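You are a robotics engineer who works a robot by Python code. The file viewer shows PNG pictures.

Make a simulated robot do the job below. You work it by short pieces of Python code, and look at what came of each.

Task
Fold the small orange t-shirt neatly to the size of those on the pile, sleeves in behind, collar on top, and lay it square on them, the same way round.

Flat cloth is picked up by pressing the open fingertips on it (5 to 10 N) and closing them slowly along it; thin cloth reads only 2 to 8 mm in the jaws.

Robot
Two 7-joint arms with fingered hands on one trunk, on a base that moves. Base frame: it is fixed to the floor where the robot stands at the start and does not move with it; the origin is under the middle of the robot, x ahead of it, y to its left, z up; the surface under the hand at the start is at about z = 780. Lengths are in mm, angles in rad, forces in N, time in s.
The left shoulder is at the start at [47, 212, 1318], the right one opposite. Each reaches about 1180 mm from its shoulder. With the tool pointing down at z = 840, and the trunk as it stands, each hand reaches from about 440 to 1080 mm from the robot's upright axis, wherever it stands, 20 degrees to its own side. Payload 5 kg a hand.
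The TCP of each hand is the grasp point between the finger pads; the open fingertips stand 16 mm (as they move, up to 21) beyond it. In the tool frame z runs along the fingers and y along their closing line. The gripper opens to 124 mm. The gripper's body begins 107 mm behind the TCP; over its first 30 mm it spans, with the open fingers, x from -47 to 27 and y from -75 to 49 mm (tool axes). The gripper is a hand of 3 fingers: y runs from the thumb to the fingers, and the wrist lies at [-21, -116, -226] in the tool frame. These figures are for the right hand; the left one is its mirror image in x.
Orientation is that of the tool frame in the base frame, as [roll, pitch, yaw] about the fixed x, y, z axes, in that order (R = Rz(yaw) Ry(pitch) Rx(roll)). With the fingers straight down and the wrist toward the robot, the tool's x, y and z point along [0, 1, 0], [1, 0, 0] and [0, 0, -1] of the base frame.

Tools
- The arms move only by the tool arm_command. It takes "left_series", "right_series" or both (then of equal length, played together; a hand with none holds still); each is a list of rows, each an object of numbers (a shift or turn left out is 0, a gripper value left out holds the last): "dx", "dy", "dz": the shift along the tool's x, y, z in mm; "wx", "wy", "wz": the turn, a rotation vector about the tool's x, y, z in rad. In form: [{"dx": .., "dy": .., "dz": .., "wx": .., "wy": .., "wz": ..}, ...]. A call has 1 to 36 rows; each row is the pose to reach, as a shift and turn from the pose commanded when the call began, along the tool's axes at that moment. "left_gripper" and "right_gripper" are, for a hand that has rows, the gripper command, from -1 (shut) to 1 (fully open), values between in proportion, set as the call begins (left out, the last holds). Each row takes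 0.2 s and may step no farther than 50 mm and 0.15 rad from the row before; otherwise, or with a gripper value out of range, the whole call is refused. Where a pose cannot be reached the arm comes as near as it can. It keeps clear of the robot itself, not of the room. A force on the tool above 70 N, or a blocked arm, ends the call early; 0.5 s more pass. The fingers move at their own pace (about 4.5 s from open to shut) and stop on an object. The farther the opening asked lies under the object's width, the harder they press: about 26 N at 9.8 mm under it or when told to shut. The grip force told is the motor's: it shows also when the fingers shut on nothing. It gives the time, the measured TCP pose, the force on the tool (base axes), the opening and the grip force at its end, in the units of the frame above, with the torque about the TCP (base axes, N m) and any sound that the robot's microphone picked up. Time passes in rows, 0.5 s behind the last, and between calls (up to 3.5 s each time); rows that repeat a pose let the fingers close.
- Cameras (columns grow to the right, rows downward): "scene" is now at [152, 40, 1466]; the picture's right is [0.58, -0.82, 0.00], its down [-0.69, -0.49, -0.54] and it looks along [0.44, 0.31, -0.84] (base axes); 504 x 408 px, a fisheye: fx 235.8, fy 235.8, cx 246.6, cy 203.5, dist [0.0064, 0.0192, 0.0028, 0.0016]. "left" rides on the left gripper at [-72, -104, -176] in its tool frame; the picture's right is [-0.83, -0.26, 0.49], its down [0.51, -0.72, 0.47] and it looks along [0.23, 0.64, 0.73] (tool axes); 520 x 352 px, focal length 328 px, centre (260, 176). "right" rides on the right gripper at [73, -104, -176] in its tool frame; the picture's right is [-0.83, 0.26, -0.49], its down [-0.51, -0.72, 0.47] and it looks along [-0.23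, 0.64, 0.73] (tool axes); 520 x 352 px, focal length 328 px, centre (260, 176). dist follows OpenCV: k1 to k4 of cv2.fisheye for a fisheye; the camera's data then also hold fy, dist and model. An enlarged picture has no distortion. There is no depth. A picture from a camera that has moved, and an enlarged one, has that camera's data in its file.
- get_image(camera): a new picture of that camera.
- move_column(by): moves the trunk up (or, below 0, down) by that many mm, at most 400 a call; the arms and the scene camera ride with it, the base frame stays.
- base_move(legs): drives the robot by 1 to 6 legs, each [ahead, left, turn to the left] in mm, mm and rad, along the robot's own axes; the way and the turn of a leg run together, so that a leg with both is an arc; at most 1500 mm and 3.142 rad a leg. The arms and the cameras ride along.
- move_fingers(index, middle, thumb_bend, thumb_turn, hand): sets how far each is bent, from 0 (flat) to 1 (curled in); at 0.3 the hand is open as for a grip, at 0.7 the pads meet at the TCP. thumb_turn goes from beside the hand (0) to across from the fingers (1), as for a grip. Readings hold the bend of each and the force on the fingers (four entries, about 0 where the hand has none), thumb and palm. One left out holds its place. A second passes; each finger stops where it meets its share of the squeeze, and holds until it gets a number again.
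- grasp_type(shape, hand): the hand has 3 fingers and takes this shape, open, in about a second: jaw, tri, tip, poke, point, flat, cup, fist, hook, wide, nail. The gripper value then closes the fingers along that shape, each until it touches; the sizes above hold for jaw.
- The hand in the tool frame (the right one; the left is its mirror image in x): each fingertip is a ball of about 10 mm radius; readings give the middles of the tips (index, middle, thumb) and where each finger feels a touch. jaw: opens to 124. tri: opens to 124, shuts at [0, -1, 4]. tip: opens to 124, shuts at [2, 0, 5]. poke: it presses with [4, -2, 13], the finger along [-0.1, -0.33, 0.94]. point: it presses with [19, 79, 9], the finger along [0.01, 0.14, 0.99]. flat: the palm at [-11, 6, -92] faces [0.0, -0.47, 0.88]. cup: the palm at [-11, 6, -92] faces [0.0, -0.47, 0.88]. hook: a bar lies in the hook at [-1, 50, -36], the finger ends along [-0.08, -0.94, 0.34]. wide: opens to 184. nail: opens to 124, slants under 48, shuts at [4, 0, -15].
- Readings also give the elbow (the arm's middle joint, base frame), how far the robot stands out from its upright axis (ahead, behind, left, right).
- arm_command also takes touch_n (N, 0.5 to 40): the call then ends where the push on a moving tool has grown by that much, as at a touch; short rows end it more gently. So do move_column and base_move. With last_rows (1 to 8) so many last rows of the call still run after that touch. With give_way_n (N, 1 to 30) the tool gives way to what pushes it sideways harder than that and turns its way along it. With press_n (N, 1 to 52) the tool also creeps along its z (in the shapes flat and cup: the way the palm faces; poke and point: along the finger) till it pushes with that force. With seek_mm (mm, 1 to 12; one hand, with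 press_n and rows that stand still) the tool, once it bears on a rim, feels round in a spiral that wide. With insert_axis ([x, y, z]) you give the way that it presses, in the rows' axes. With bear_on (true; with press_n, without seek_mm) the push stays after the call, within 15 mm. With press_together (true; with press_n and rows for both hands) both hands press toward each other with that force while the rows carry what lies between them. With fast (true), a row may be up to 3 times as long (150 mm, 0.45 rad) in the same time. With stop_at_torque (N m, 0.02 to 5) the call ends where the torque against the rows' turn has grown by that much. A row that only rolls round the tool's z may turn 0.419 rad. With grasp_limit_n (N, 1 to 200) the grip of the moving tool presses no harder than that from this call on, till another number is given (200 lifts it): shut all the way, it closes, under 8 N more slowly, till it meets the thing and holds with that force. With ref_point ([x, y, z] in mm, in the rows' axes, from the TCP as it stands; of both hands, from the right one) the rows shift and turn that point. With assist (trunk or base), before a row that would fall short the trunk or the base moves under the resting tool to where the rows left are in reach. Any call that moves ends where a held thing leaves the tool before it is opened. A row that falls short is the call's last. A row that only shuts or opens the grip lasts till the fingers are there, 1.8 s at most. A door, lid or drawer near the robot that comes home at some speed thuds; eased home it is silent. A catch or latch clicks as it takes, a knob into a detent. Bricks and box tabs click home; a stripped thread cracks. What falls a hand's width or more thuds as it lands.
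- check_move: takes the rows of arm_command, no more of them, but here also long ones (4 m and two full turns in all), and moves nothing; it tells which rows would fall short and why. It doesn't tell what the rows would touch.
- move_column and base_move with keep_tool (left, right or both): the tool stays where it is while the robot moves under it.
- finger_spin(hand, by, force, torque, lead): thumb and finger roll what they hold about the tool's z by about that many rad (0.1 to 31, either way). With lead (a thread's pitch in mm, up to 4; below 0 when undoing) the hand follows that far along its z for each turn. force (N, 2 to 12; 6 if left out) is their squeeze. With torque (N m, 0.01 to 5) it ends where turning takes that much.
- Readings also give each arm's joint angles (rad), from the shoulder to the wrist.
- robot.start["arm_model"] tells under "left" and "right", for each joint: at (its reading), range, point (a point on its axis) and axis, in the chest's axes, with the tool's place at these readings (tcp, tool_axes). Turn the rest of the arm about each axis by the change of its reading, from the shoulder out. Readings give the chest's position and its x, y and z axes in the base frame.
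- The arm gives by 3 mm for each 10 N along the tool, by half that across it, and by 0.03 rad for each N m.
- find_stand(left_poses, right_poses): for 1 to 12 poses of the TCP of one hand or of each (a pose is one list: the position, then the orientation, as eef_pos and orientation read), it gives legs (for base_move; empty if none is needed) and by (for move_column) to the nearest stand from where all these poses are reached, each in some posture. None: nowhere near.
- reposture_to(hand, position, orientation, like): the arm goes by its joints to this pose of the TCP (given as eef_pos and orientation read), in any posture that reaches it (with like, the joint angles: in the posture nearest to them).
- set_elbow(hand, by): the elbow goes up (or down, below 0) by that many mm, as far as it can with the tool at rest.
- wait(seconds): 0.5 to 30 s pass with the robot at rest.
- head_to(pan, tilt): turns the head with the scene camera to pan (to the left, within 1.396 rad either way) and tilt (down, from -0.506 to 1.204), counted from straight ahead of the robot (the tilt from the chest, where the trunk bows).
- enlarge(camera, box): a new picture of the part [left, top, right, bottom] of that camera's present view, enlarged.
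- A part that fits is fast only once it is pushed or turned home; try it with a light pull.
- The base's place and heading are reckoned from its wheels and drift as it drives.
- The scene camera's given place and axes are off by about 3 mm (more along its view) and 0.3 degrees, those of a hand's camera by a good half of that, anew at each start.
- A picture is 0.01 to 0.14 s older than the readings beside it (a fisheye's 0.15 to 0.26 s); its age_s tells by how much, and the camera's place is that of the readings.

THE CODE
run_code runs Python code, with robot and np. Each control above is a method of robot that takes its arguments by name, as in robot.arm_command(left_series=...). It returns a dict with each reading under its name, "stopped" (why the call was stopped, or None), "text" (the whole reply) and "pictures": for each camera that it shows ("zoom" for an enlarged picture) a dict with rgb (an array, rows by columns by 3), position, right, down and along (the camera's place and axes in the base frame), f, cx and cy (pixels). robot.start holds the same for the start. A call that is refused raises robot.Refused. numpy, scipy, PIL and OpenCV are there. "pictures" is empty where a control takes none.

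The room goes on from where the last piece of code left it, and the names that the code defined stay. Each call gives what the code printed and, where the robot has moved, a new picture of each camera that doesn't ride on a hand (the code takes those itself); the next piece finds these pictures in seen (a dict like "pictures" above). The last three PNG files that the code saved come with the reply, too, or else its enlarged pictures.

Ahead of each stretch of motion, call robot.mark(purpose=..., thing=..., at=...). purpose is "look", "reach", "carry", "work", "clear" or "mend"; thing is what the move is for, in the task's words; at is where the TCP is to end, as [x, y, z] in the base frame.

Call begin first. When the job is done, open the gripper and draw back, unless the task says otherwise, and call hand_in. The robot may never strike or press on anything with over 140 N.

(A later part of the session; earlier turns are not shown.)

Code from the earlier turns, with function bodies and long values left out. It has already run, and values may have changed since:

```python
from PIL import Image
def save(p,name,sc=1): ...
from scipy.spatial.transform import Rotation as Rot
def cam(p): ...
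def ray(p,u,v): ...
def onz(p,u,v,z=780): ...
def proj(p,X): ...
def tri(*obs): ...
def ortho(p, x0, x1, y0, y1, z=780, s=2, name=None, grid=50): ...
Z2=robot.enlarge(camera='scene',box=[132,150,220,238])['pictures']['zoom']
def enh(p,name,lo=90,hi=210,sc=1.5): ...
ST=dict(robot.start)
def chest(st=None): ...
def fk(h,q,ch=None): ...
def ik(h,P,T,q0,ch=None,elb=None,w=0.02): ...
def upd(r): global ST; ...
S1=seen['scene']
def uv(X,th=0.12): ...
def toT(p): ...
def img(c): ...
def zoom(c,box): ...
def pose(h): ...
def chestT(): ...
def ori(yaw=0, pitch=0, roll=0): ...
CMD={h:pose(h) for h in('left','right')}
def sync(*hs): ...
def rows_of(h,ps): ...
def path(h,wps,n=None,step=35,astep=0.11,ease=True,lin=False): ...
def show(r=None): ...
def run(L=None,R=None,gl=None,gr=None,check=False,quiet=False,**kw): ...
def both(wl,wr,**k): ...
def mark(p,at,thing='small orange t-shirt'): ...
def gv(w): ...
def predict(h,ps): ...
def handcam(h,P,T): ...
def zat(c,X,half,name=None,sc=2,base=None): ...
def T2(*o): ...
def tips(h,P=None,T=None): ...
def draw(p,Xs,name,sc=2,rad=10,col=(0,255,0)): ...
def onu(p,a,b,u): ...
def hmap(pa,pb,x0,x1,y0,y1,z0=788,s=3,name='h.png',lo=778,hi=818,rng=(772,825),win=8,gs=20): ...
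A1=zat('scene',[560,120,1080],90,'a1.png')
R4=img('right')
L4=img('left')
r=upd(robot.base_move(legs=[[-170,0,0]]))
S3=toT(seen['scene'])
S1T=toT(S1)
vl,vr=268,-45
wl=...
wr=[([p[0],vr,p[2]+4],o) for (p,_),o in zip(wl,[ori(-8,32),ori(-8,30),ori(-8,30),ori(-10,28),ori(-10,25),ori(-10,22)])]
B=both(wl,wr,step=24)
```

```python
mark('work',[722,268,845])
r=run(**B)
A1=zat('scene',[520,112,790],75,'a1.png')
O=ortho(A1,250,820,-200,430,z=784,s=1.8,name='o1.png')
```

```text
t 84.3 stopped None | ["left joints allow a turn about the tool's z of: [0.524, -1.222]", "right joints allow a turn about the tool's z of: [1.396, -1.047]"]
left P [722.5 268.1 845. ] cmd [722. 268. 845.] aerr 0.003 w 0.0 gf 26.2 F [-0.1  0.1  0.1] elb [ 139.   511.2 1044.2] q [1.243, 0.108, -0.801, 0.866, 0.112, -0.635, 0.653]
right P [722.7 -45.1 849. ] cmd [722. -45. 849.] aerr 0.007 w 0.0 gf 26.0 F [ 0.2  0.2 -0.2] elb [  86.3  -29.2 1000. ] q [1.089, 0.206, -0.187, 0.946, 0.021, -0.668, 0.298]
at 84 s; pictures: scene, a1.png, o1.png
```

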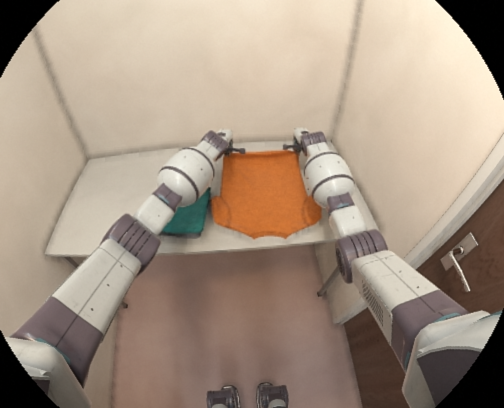

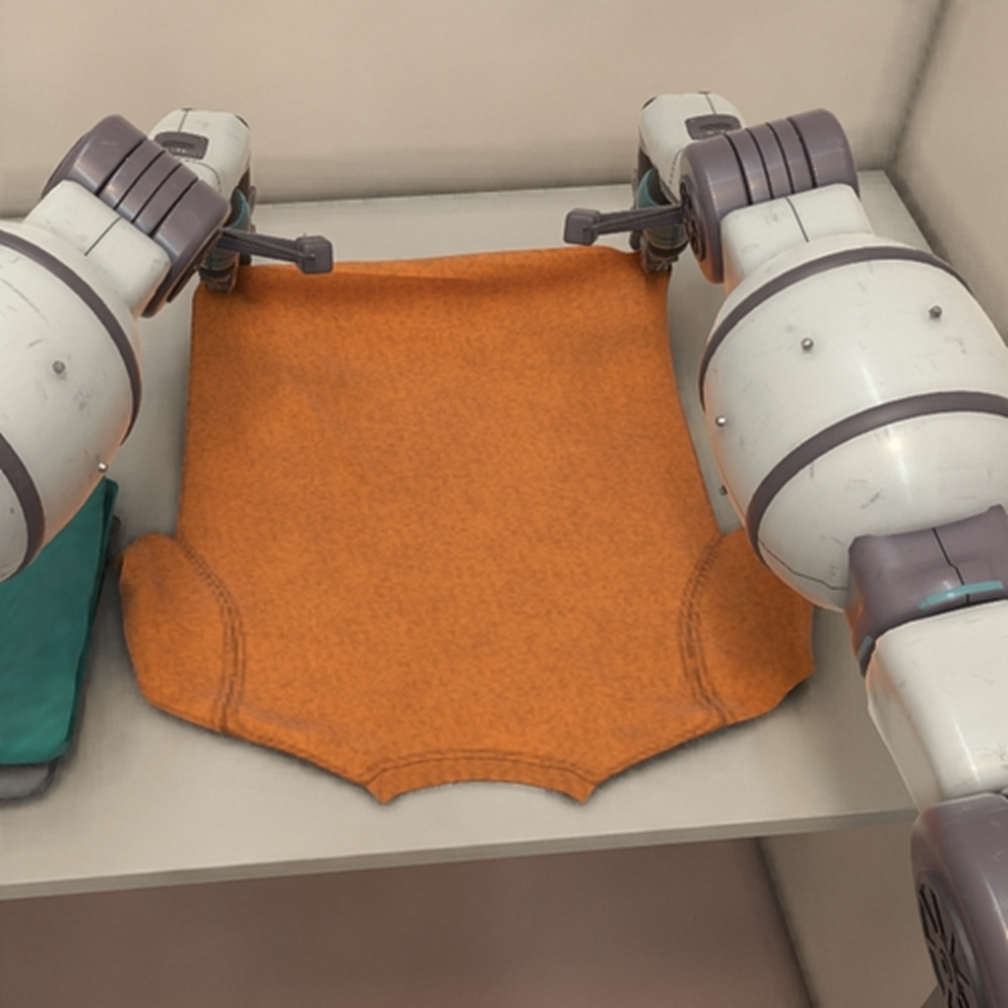

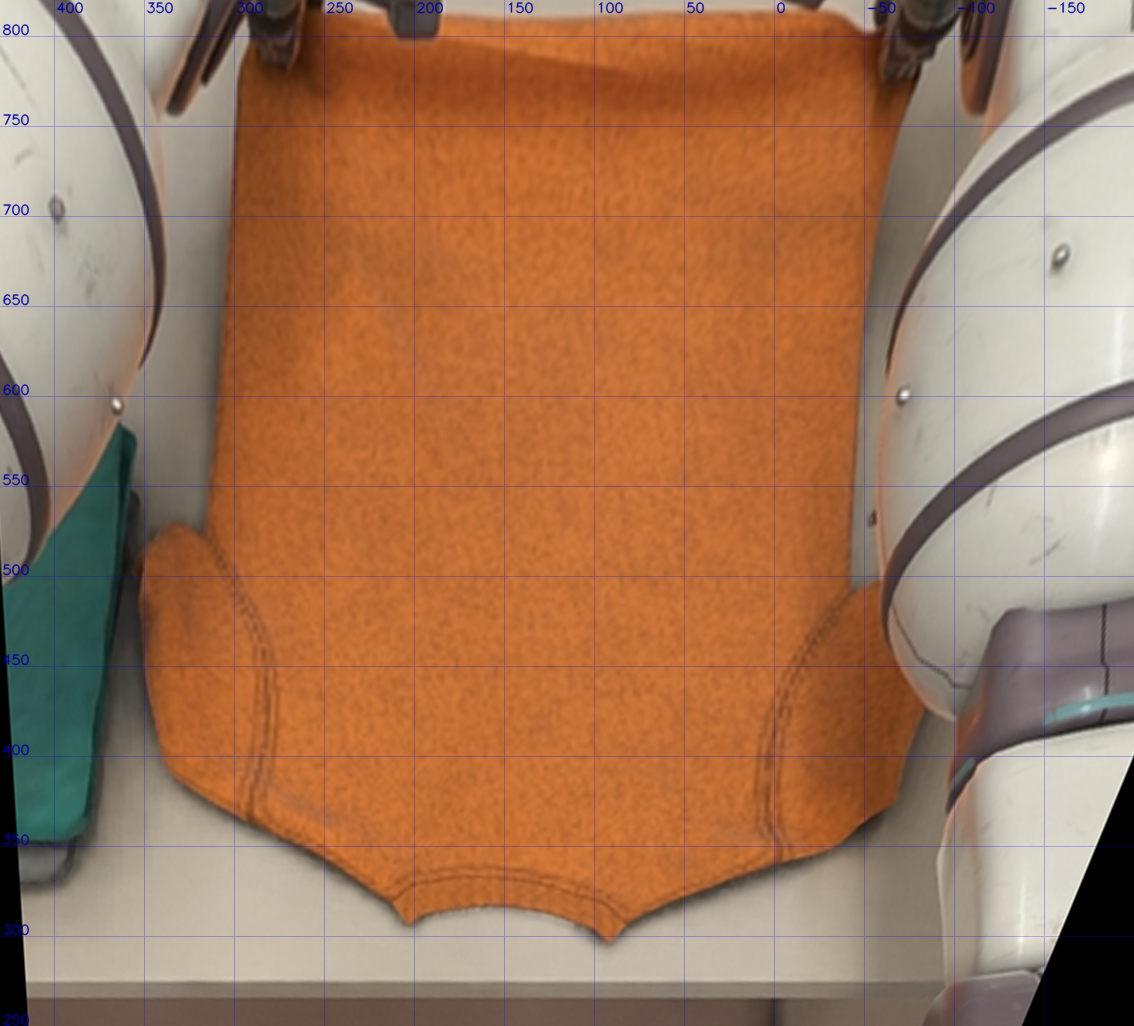

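```python
B=both([([748,268,826],ori(-8,22)),([748,268,806],ori(-8,22))],[([730,-44,831],ori(-10,22)),([730,-44,812],ori(-10,22))],step=12)
r=run(**B,quiet=True)
mark('clear',[735,268,900])
def release_rows(h,offs):
    P,T=CMD[h]; return [(P+np.array(o,float),T) for o in offs]
offs=[(0,0,0)]*3+[(0,0,3),(-1,0,10),(-3,0,24),(-8,0,44),(-16,0,66),(-26,0,84),(-34,0,94)]
r=run(L=release_rows('left',offs),R=release_rows('right',offs),gl=gv(44),gr=gv(44))
A1=zat('scene',[520,112,790],75,'a1.png')
R4=img('right');L4=img('left')
save({'rgb':np.concatenate([L4['rgb'],R4['rgb']],1)},'hands.png',1.6)
```

```text
t 89.7 stopped None | ["left joints allow a turn about the tool's z of: [1.222, -1.396]", "right joints allow a turn about the tool's z of: [1.745, -1.571]"]
left P [713.7 268.4 899.7] cmd [714. 268. 900.] aerr 0.003 w 41.9 gf 0.1 F [ 0.2 -0.1 -0.1] elb [ 140.7  532.1 1049. ] q [1.251, 0.154, -0.798, 1.014, 0.148, -0.761, 0.641]
right P [696.6 -44.3 906. ] cmd [696. -44. 906.] aerr 0.006 w 43.6 gf 0.0 F [ 0.1 -0.1 -0.3] elb [ 68.  -45.3 987. ] q [1.04, 0.241, -0.183, 1.161, 0.049, -0.833, 0.298]
at 90 s; pictures: scene, a1.png, hands.png
```

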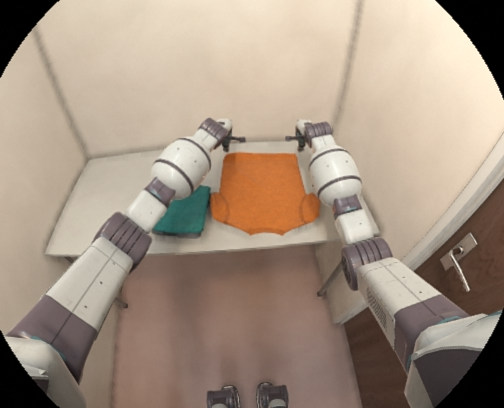

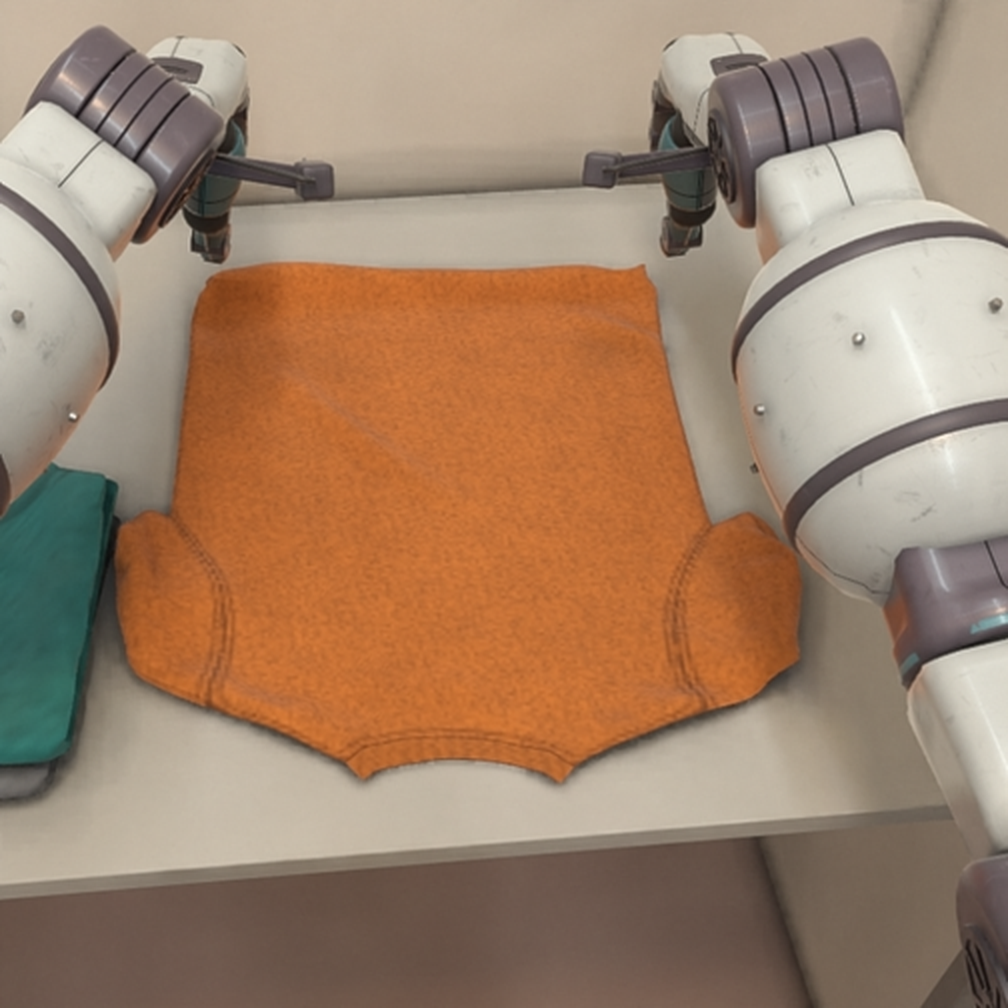

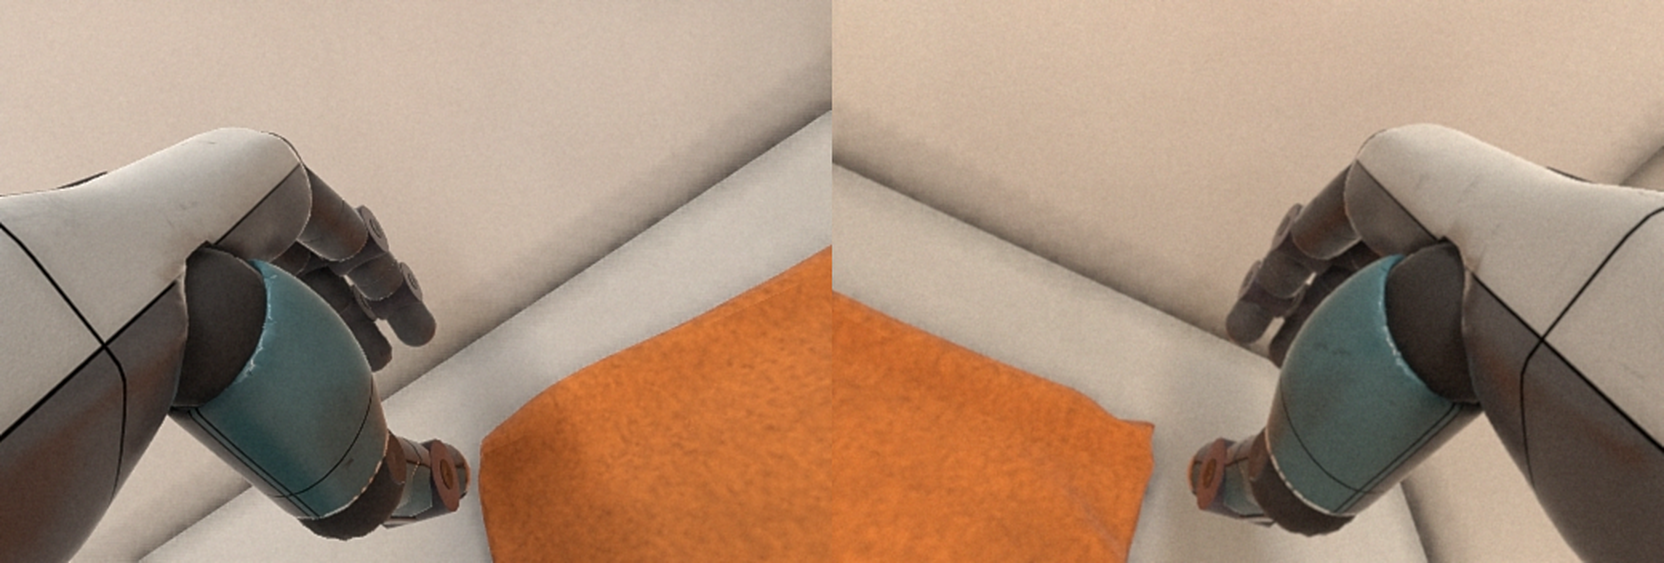

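```python
O=ortho(A1,260,860,-160,430,z=784,s=1.8,name='o1.png')
E1=zat('right',[770,-10,790],90,'e1.png'); E2=zat('left',[780,240,790],90,'e2.png')
```

```text
at 90 s; pictures: o1.png, e1.png, e2.png
```

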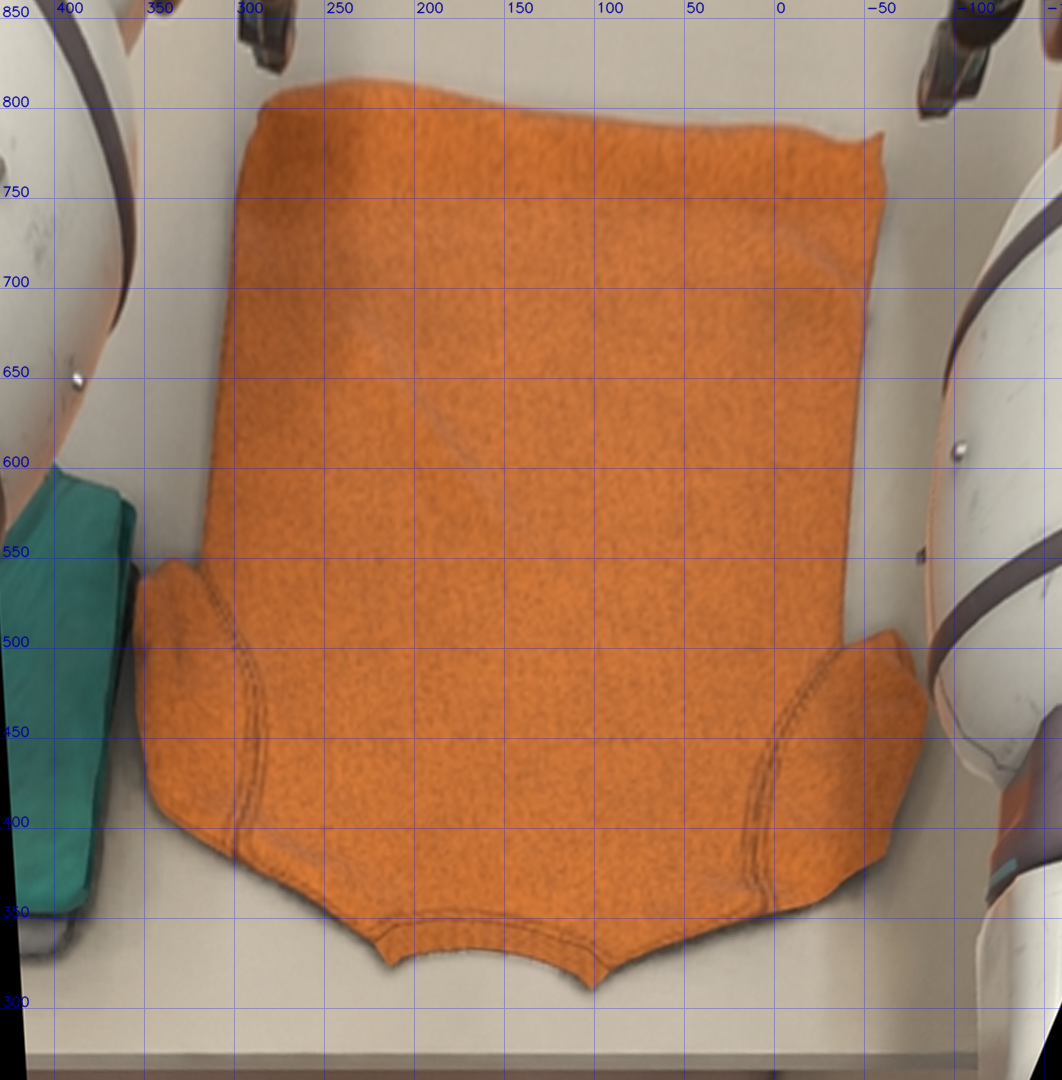

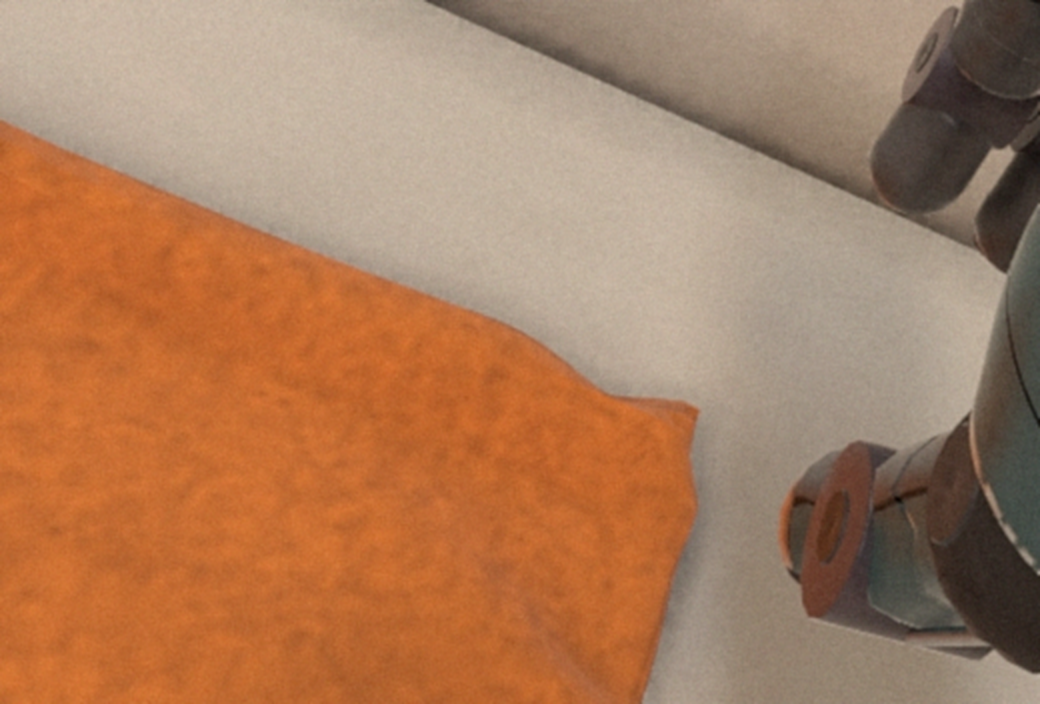

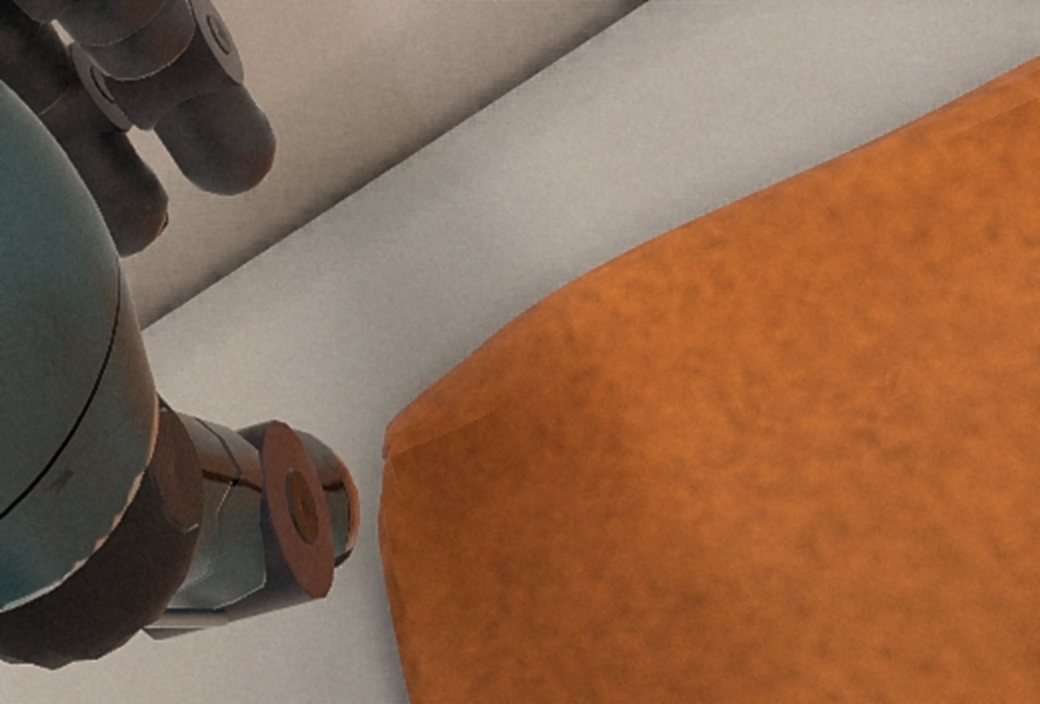

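```python
OL=ori(-12,1); OR=ori(-2,1)
B=both([([520,264,880],ori(-10,8)),([424,262,835],OL),([420,262,800],OL)],[([500,20,885],ori(-4,8)),([401,43,840],OR),([397,44,806],OR)],step=28)
run(**B,check=True)
mark('reach',[420,262,795])
r=run(**B,quiet=True)
r=run(L=[CMD['left']]*3,R=[CMD['right']]*3,press_n=3)
mark('work',[356,246,795])
Pl=CMD['left'][0];Pr=CMD['right'][0]
d=np.array([-66,-16,0])
r=run(**both([Pl+d],[Pr+d],step=9),press_n=3)
A1=zat('scene',[520,112,790],75,'a1.png')
```

```text
every row is in reach
left fingertips at the last pose, as now bent (base frame): [[417.0, 298.0, 796.0], [420.0, 323.0, 796.0], [354.0, 313.0, 796.0]]
right fingertips at the last pose, as now bent (base frame): [[421.0, 102.0, 802.0], [422.0, 79.0, 802.0], [357.0, 88.0, 802.0]]
t 94.6 stopped None | ["left joints allow a turn about the tool's z of: [3.665, -1.571]", "right joints allow a turn about the tool's z of: [1.396, -3.665]"]
left P [420.5 261.9 796.6] cmd [420.5 261.9 796.6] aerr 0.0 w 41.9 gf 0.1 F [0.3 0.3 0.2] elb [ 16.7 633.3 948.9] q [0.911, 0.37, -0.867, 1.7, 0.26, -1.279, 0.703]
right P [397.8  44.8 802.7] cmd [397.8  44.8 802.7] aerr 0.0 w 43.4 gf 0.0 F [0.  0.3 0.2] elb [-128.1  -76.5  880.1] q [0.553, 0.316, -0.202, 1.845, 0.185, -1.349, 0.3]
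t 96.9 stopped None | ["left joints allow a turn about the tool's z of: [3.84, -1.571]", "right joints allow a turn about the tool's z of: [1.396, -3.84]"]
left P [354.1 246.5 793.6] cmd [354.1 246.5 793.6] aerr 0.0 w 44.5 gf 0.0 F [0.6 0.1 2.4] elb [-17.6 640.4 928. ] q [0.824, 0.384, -0.888, 1.847, 0.182, -1.351, 0.764]
right P [332.1  28.6 799.6] cmd [332.1  28.6 799.6] aerr 0.0 w 46.0 gf 0.0 F [1.1 0.4 3.4] elb [-190.8  -97.2  871.9] q [0.414, 0.361, -0.157, 1.997, 0.201, -1.358, 0.311]
at 97 s; pictures: scene, a1.png
```

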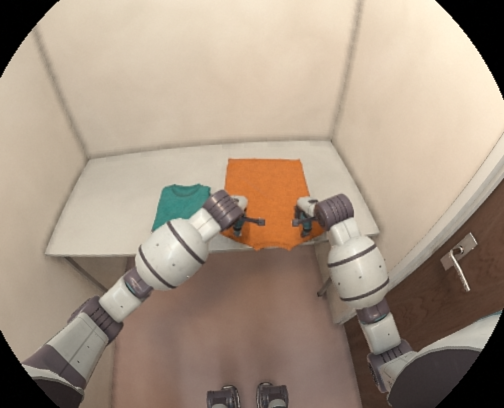

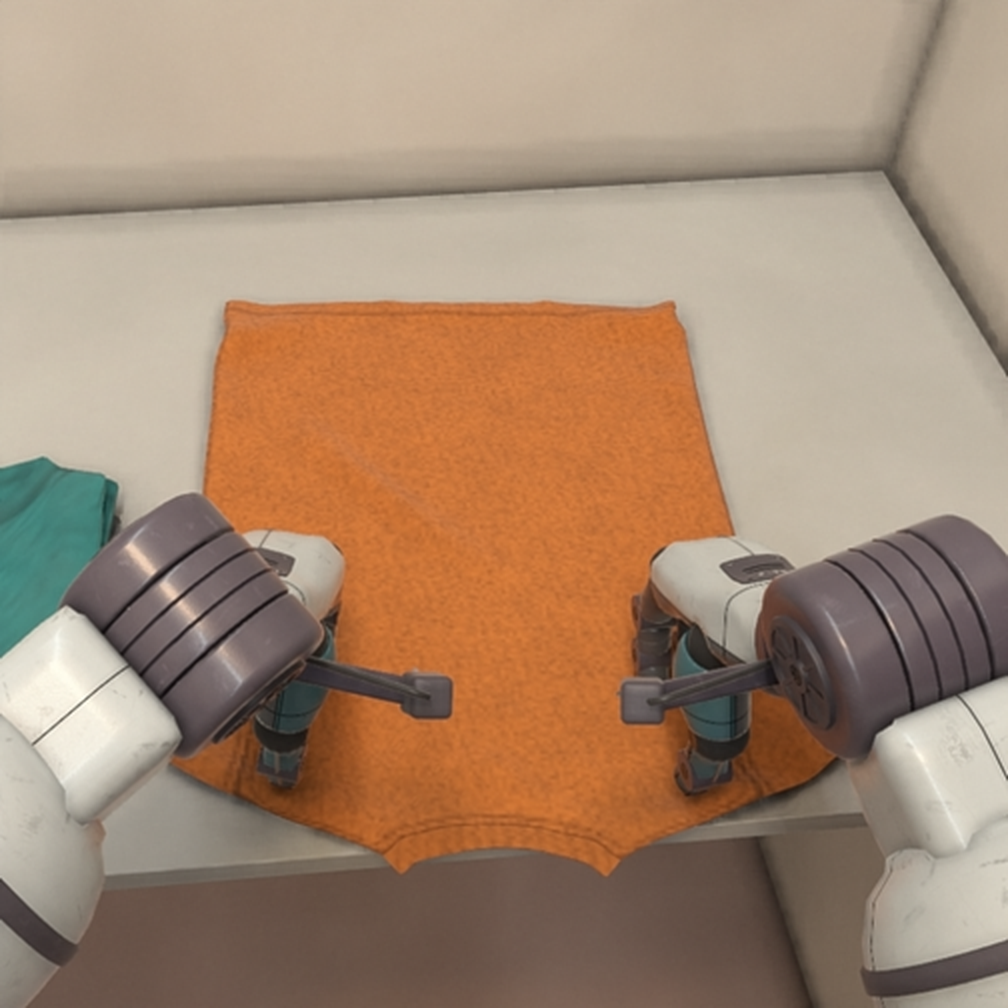

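```python
O=ortho(A1,230,800,-160,430,z=783,s=1.8,name='o1.png')
for n,(a,b) in dict(hemL=(228,302),hemR=(675,302),sL1=(219,355),sL2=(206,490),sR1=(690,345),sR2=(735,533),colL=(401,875),colR=(608,877)).items(): print(n,onz(A1,a/2,b/2,784))
# pile, from the first stand and the second
Z2T=toT(Z2)
for n,(a,b,z) in dict(farL=(527,163,818),colL=(662,175,816),colR=(890,300,816),farR=(940,395,818),farR2=(966,420,805),nearR=(510,858,806),nearRt=(525,835,815),nearL=(96,562,810),midL=(300,355,812),midR=(740,610,815),midN=(290,740,806),greyNR=(480,895,786),greyFR=(948,470,790)).items(): print(n,onz(Z2T,a/2,b/2,z))
P2=zat('scene',[450,490,810],36,'p2.png')
```

```text
hemL [768.1 270.2 784. ]
hemR [735.5 -73.8 784. ]
sL1 [705.4 279.7 784. ]
sL2 [564.6 294.2 784. ]
sR1 [683.7 -72.1 784. ]
sR2 [491.5 -52.3 784. ]
colL [259.4 198.9 784. ]
colR [247.5  87.2 784. ]
farL [559.7 553.2 818. ]
colL [579.7 507.6 816. ]
colR [569.8 401.4 816. ]
farR [541.4 361.9 818. ]
farR2 [544.2 354.9 805. ]
nearR [334.  387.4 806. ]
nearRt [340.  383.3 815. ]
nearL [354.7 574.1 810. ]
midL [453.4 571.4 812. ]
midR [438.3 372.9 815. ]
midN [334. 475. 806.]
greyNR [324.6 398.6 786. ]
greyFR [531.5 356.3 790. ]
at 97 s; pictures: o1.png, p2.png
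```

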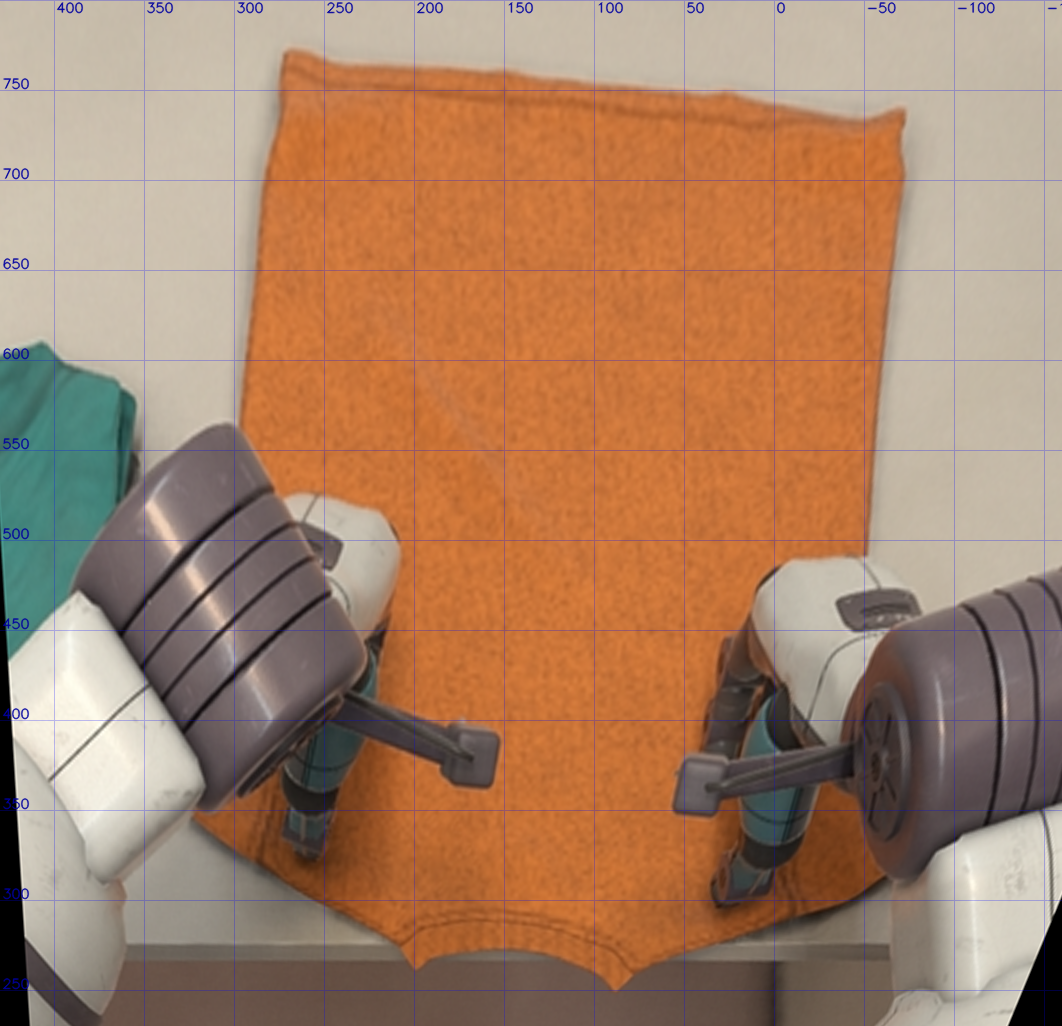

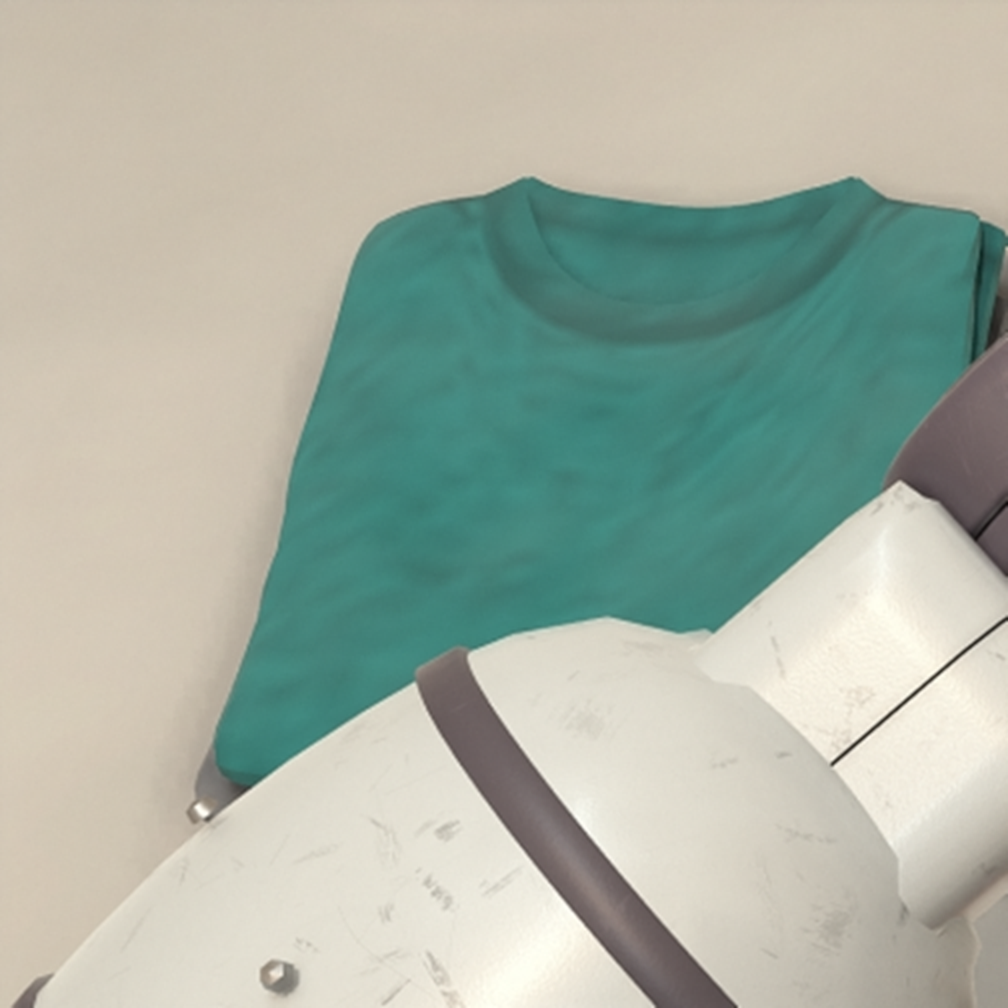

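```python
AX=np.radians(-5.4); C0=np.array([253.8,146.])
def sh(s,t,z):
    return np.array([C0[0]+s*np.cos(AX)-t*np.sin(AX),C0[1]+s*np.sin(AX)+t*np.cos(AX),z])
def tosh(X):
    d=np.array(X[:2])-C0; return np.array([d[0]*np.cos(AX)+d[1]*np.sin(AX),-d[0]*np.sin(AX)+d[1]*np.cos(AX),X[2]])
def sim(h,wps,q,ch,start):
    keep=CMD[h]; CMD[h]=start
    for w in wps:
        ps=path(h,[w],step=25)
        for P,T in ps: q,e,a,pts=ik(h,P,T,q,ch)
        CMD[h]=ps[-1]
        print(h,P.round(),np.round(q,2).tolist(),round(e,1),round(a,2),'elb',pts[3].round(),'wr',pts[5].round())
    end=CMD[h]; CMD[h]=keep
    return q,end
c,Rc=chestT(); ch0=(c,Rc); ch1=(c+[235,-2,0],Rc)
ql=np.array(ST['left_joint angles']); qr=np.array(ST['right_joint angles'])
ql,el=sim('left',[(sh(100,190,860),ori(-75))],ql,ch0,CMD['left'])
qr,er=sim('right',[([480,60,890],ori(20))],qr,ch0,CMD['right'])
for f in np.linspace(0,1,10): ql,e,a,pts=ik('left',el[0],el[1],ql,(c+[235*f,0,0],Rc))
er=(er[0]+[235,0,0],er[1])
ql,el=sim('left',[(sh(100,190,795),ori(-75)),(sh(100,100,880),ori(-80)),(sh(100,15,810),ori(-85)),(sh(100,15,880),ori(-85)),([480,380,920],ori(-50)),(sh(475,-155,800),ori(-70)),(sh(475,-50,810),ori(-95))],ql,ch1,el)
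qr,er=sim('right',[(sh(475,155,800),ori(62)),(sh(475,50,810),ori(85)),(sh(475,50,880),ori(85)),([560,-30,900],ori(60)),(sh(110,-200,800),ori(60)),(sh(110,-10,810),ori(75))],qr,ch1,er)
```

```text
left [371. 326. 860.] [1.09, 0.63, -0.92, 1.7, 1.27, -1.15, -0.53] 0.0 0.0 elb [  41.  745. 1039.] wr [ 362.  443. 1085.]
right [480.  60. 890.] [0.83, 0.37, -0.25, 1.66, 0.54, -1.4, -0.05] 0.0 0.0 elb [ -16. -100.  940.] wr [ 379.    0. 1116.]
left [371. 326. 795.] [0.74, 0.85, -0.98, 2.19, 0.95, -1.01, -0.25] 0.0 0.0 elb [ 139.  826. 1016.] wr [ 362.  443. 1020.]
left [363. 236. 880.] [0.9, 0.66, -1.01, 2.26, 0.95, -1.24, -0.12] 0.0 0.0 elb [212. 755. 993.] wr [ 364.  354. 1105.]
left [355. 152. 810.] [0.88, 0.49, -1.13, 2.09, 0.85, -1.19, -0.2] 0.0 0.0 elb [223. 680. 951.] wr [ 366.  269. 1035.]
left [355. 152. 880.] [0.95, 0.47, -1.09, 2.18, 0.9, -1.3, -0.12] 0.0 0.0 elb [251. 674. 968.] wr [ 366.  269. 1105.]
left [480. 380. 920.] [0.85, 0.86, -0.75, 2.22, 0.93, -1.2, 0.15] 0.0 0.0 elb [ 171.  834. 1045.] wr [ 422.  482. 1145.]
left [712. -53. 800.] [1.3, -0.18, -1.01, 0.77, 1.0, -0.95, -0.52] 0.0 0.0 elb [ 371.  365. 1068.] wr [ 693.   63. 1025.]
left [722.  52. 810.] [1.33, -0.08, -0.93, 0.74, 1.28, -1.21, -1.12] 0.0 0.0 elb [ 390.  415. 1079.] wr [ 753.  165. 1035.]
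right [741. 256. 800.] [1.0, 0.17, -0.48, 1.24, 0.85, -1.28, -0.72] 0.0 0.0 elb [293.  -5. 966.] wr [ 706.  143. 1026.]
right [731. 151. 810.] [1.08, 0.28, -0.46, 1.11, 1.12, -1.5, -1.21] 0.0 0.0 elb [311. -58. 999.] wr [ 743.   34. 1036.]
right [731. 151. 880.] [1.12, 0.3, -0.44, 1.21, 1.14, -1.58, -1.11] 0.0 0.0 elb [ 321.  -68. 1014.] wr [ 743.   34. 1106.]
right [560. -30. 900.] [0.63, 0.63, -0.09, 1.84, 1.16, -1.54, -0.7] 0.0 0.0 elb [ 118. -217.  957.] wr [ 521. -141. 1126.]
right [344. -63. 800.] [-0.03, 0.65, 0.22, 2.15, 1.19, -1.37, -0.86] 0.0 0.0 elb [-128. -229.  952.] wr [ 305. -174. 1026.]
right [362. 126. 810.] [0.25, 0.53, -0.2, 2.22, 1.0, -1.49, -0.76] 0.0 0.0 elb [ -29. -169.  899.] wr [ 353.    8. 1036.]
at 97 s; pictures: none, as the robot has not moved
```

```python
mark('reach',sh(100,190,860))
Pl,Tl=CMD['left'];Pr,Tr=CMD['right']
B=both([(Pl+[0,2,22],Tl),(Pl+[8,40,62],ori(-40)),(sh(100,190,872),ori(-72))],[(Pr+[0,0,22],Tr),(Pr+[40,6,70],ori(6)),([480,55,890],ori(20))],step=28,astep=0.12)
run(**B,check=True)
r=run(**B,quiet=True)
r=upd(robot.base_move(legs=[[235,0,0]],keep_tool='left')); sync(); show(r)
print(ST['robot x, y, heading'])
S4=img('scene'); L4=img('left'); R4=img('right')
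save({'rgb':np.concatenate([L4['rgb'],R4['rgb']],1)},'hands.png',1.6)
A1=zat('scene',[500,130,790],95,'a1.png')
```

```text
every row is in reach
left fingertips at the last pose, as now bent (base frame): [[336.0, 334.0, 867.0], [358.0, 345.0, 866.0], [317.0, 397.0, 867.0]]
right fingertips at the last pose, as now bent (base frame): [[493.0, 133.0, 884.0], [504.0, 112.0, 883.0], [440.0, 96.0, 885.0]]
t 105.0 stopped None | []
left P [367.8 325.2 870.7] cmd [367.8 325.2 870.7] aerr 0.0 w 43.4 gf 0.2 F [0.2 0.2 0.3] elb [ 152.   831.7 1033.8] q [0.808, 0.871, -0.923, 2.311, 0.976, -1.121, -0.106]
right P [710.6  51.9 888.6] cmd [710.6  51.9 888.6] aerr 0.0 w 43.2 gf 0.0 F [0.  0.1 0.1] elb [ 215.2 -106.1  941. ] q [0.833, 0.374, -0.255, 1.662, 0.538, -1.403, -0.054]
[-104.8, 264.7, 0.105]
at 105 s; pictures: scene, hands.png, a1.png
```

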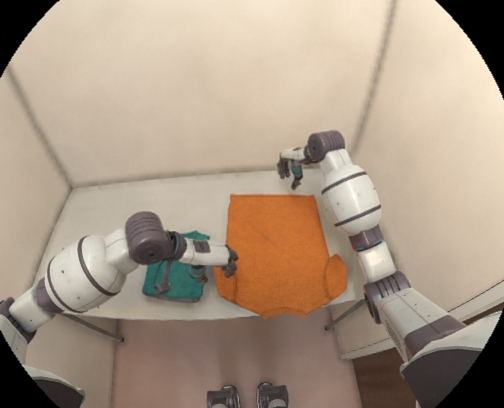

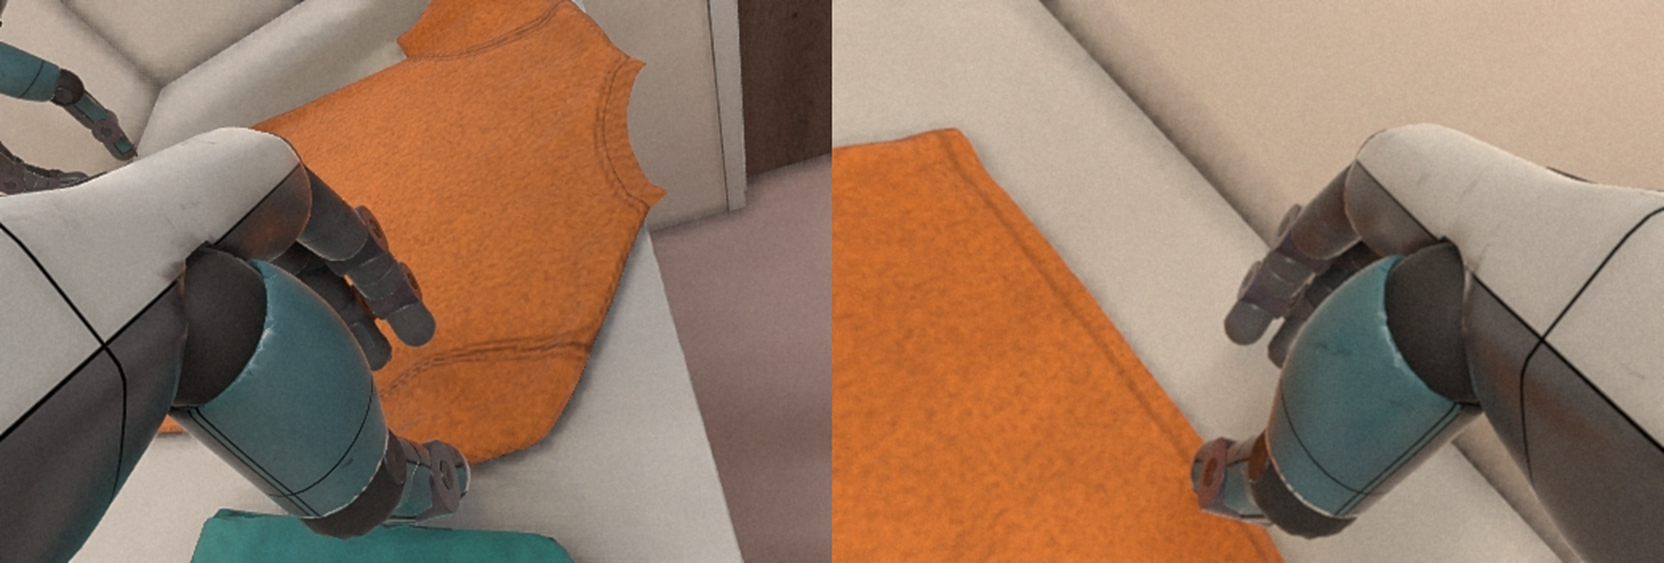

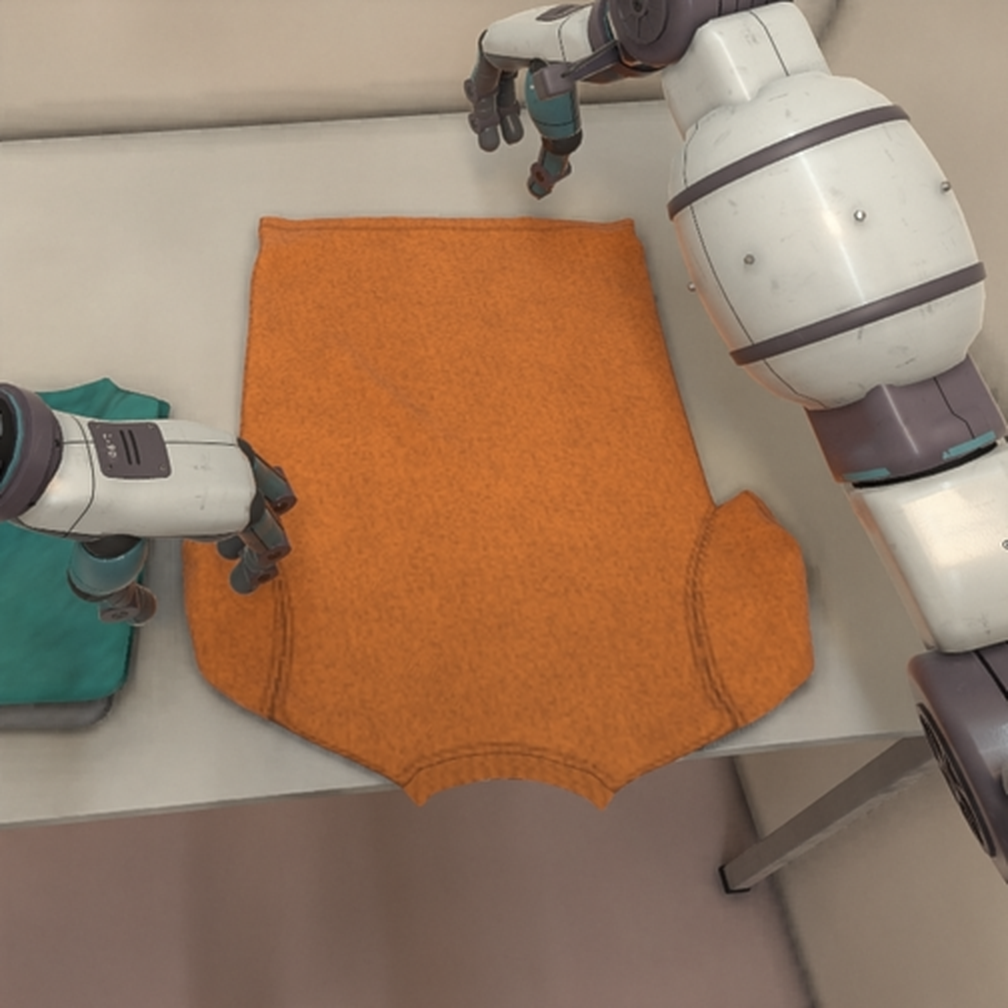

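```python
def orthoS(p,s0,s1,t0,t1,z=784,s=2,name=None,grid=25,frame=None):
    # picture in the shirt frame: up=+s, left=+t
    org,ang=frame or (C0,AX)
    Rz=Rot.from_euler('z',-ang).as_matrix(); q=dict(p)
    q['position']=Rz@(p['position']-np.r_[org,0])
    for k in('right','down','along'): q[k]=Rz@p[k]
    return ortho(q,s0,s1,t0,t1,z=z,s=s,name=name,grid=grid)
orthoS(A1,-20,540,-270,290,name='o1.png',s=2,grid=50)
E2=zat('left',sh(100,160,790),110); E1=zat('right',sh(470,130,790),90)
a=orthoS(E2,20,200,100,280,z=781,s=4,grid=20); b=orthoS(E1,380,560,40,220,z=788,s=4,grid=20)
Image.fromarray(np.concatenate([a,b],1)).save('o2.png')
for n,(a,b) in dict(hemL=(261,217),hemR=(634,220),sL1=(252,280),sL2=(241,430),sR1=(650,268),sR2=(716,503),colL=(420,806),colR=(606,809),slL=(198,668),slL2=(184,570),slR=(813,668),slR2=(806,560),slR3=(748,490)).items(): print(n,tosh(onz(A1,a/2,b/2,784)))
```

```text
hemL [495.2 170.8 784. ]
hemR [ 491.4 -176.1  784. ]
sL1 [418.4 175.3 784. ]
sL2 [264.8 176.1 784. ]
sR1 [ 432.4 -178.8  784. ]
sR2 [ 201.9 -180.3  784. ]
colL [ -2.   51.3 784. ]
colR [ -3.7 -62.1 784. ]
slL [ 81.1 194.2 784. ]
slL2 [149.6 209.9 784. ]
slR [  81.1 -214.8  784. ]
slR2 [ 157.1 -233.4  784. ]
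slR3 [ 212.6 -207.   784. ]
at 105 s; pictures: o1.png, o2.png
```

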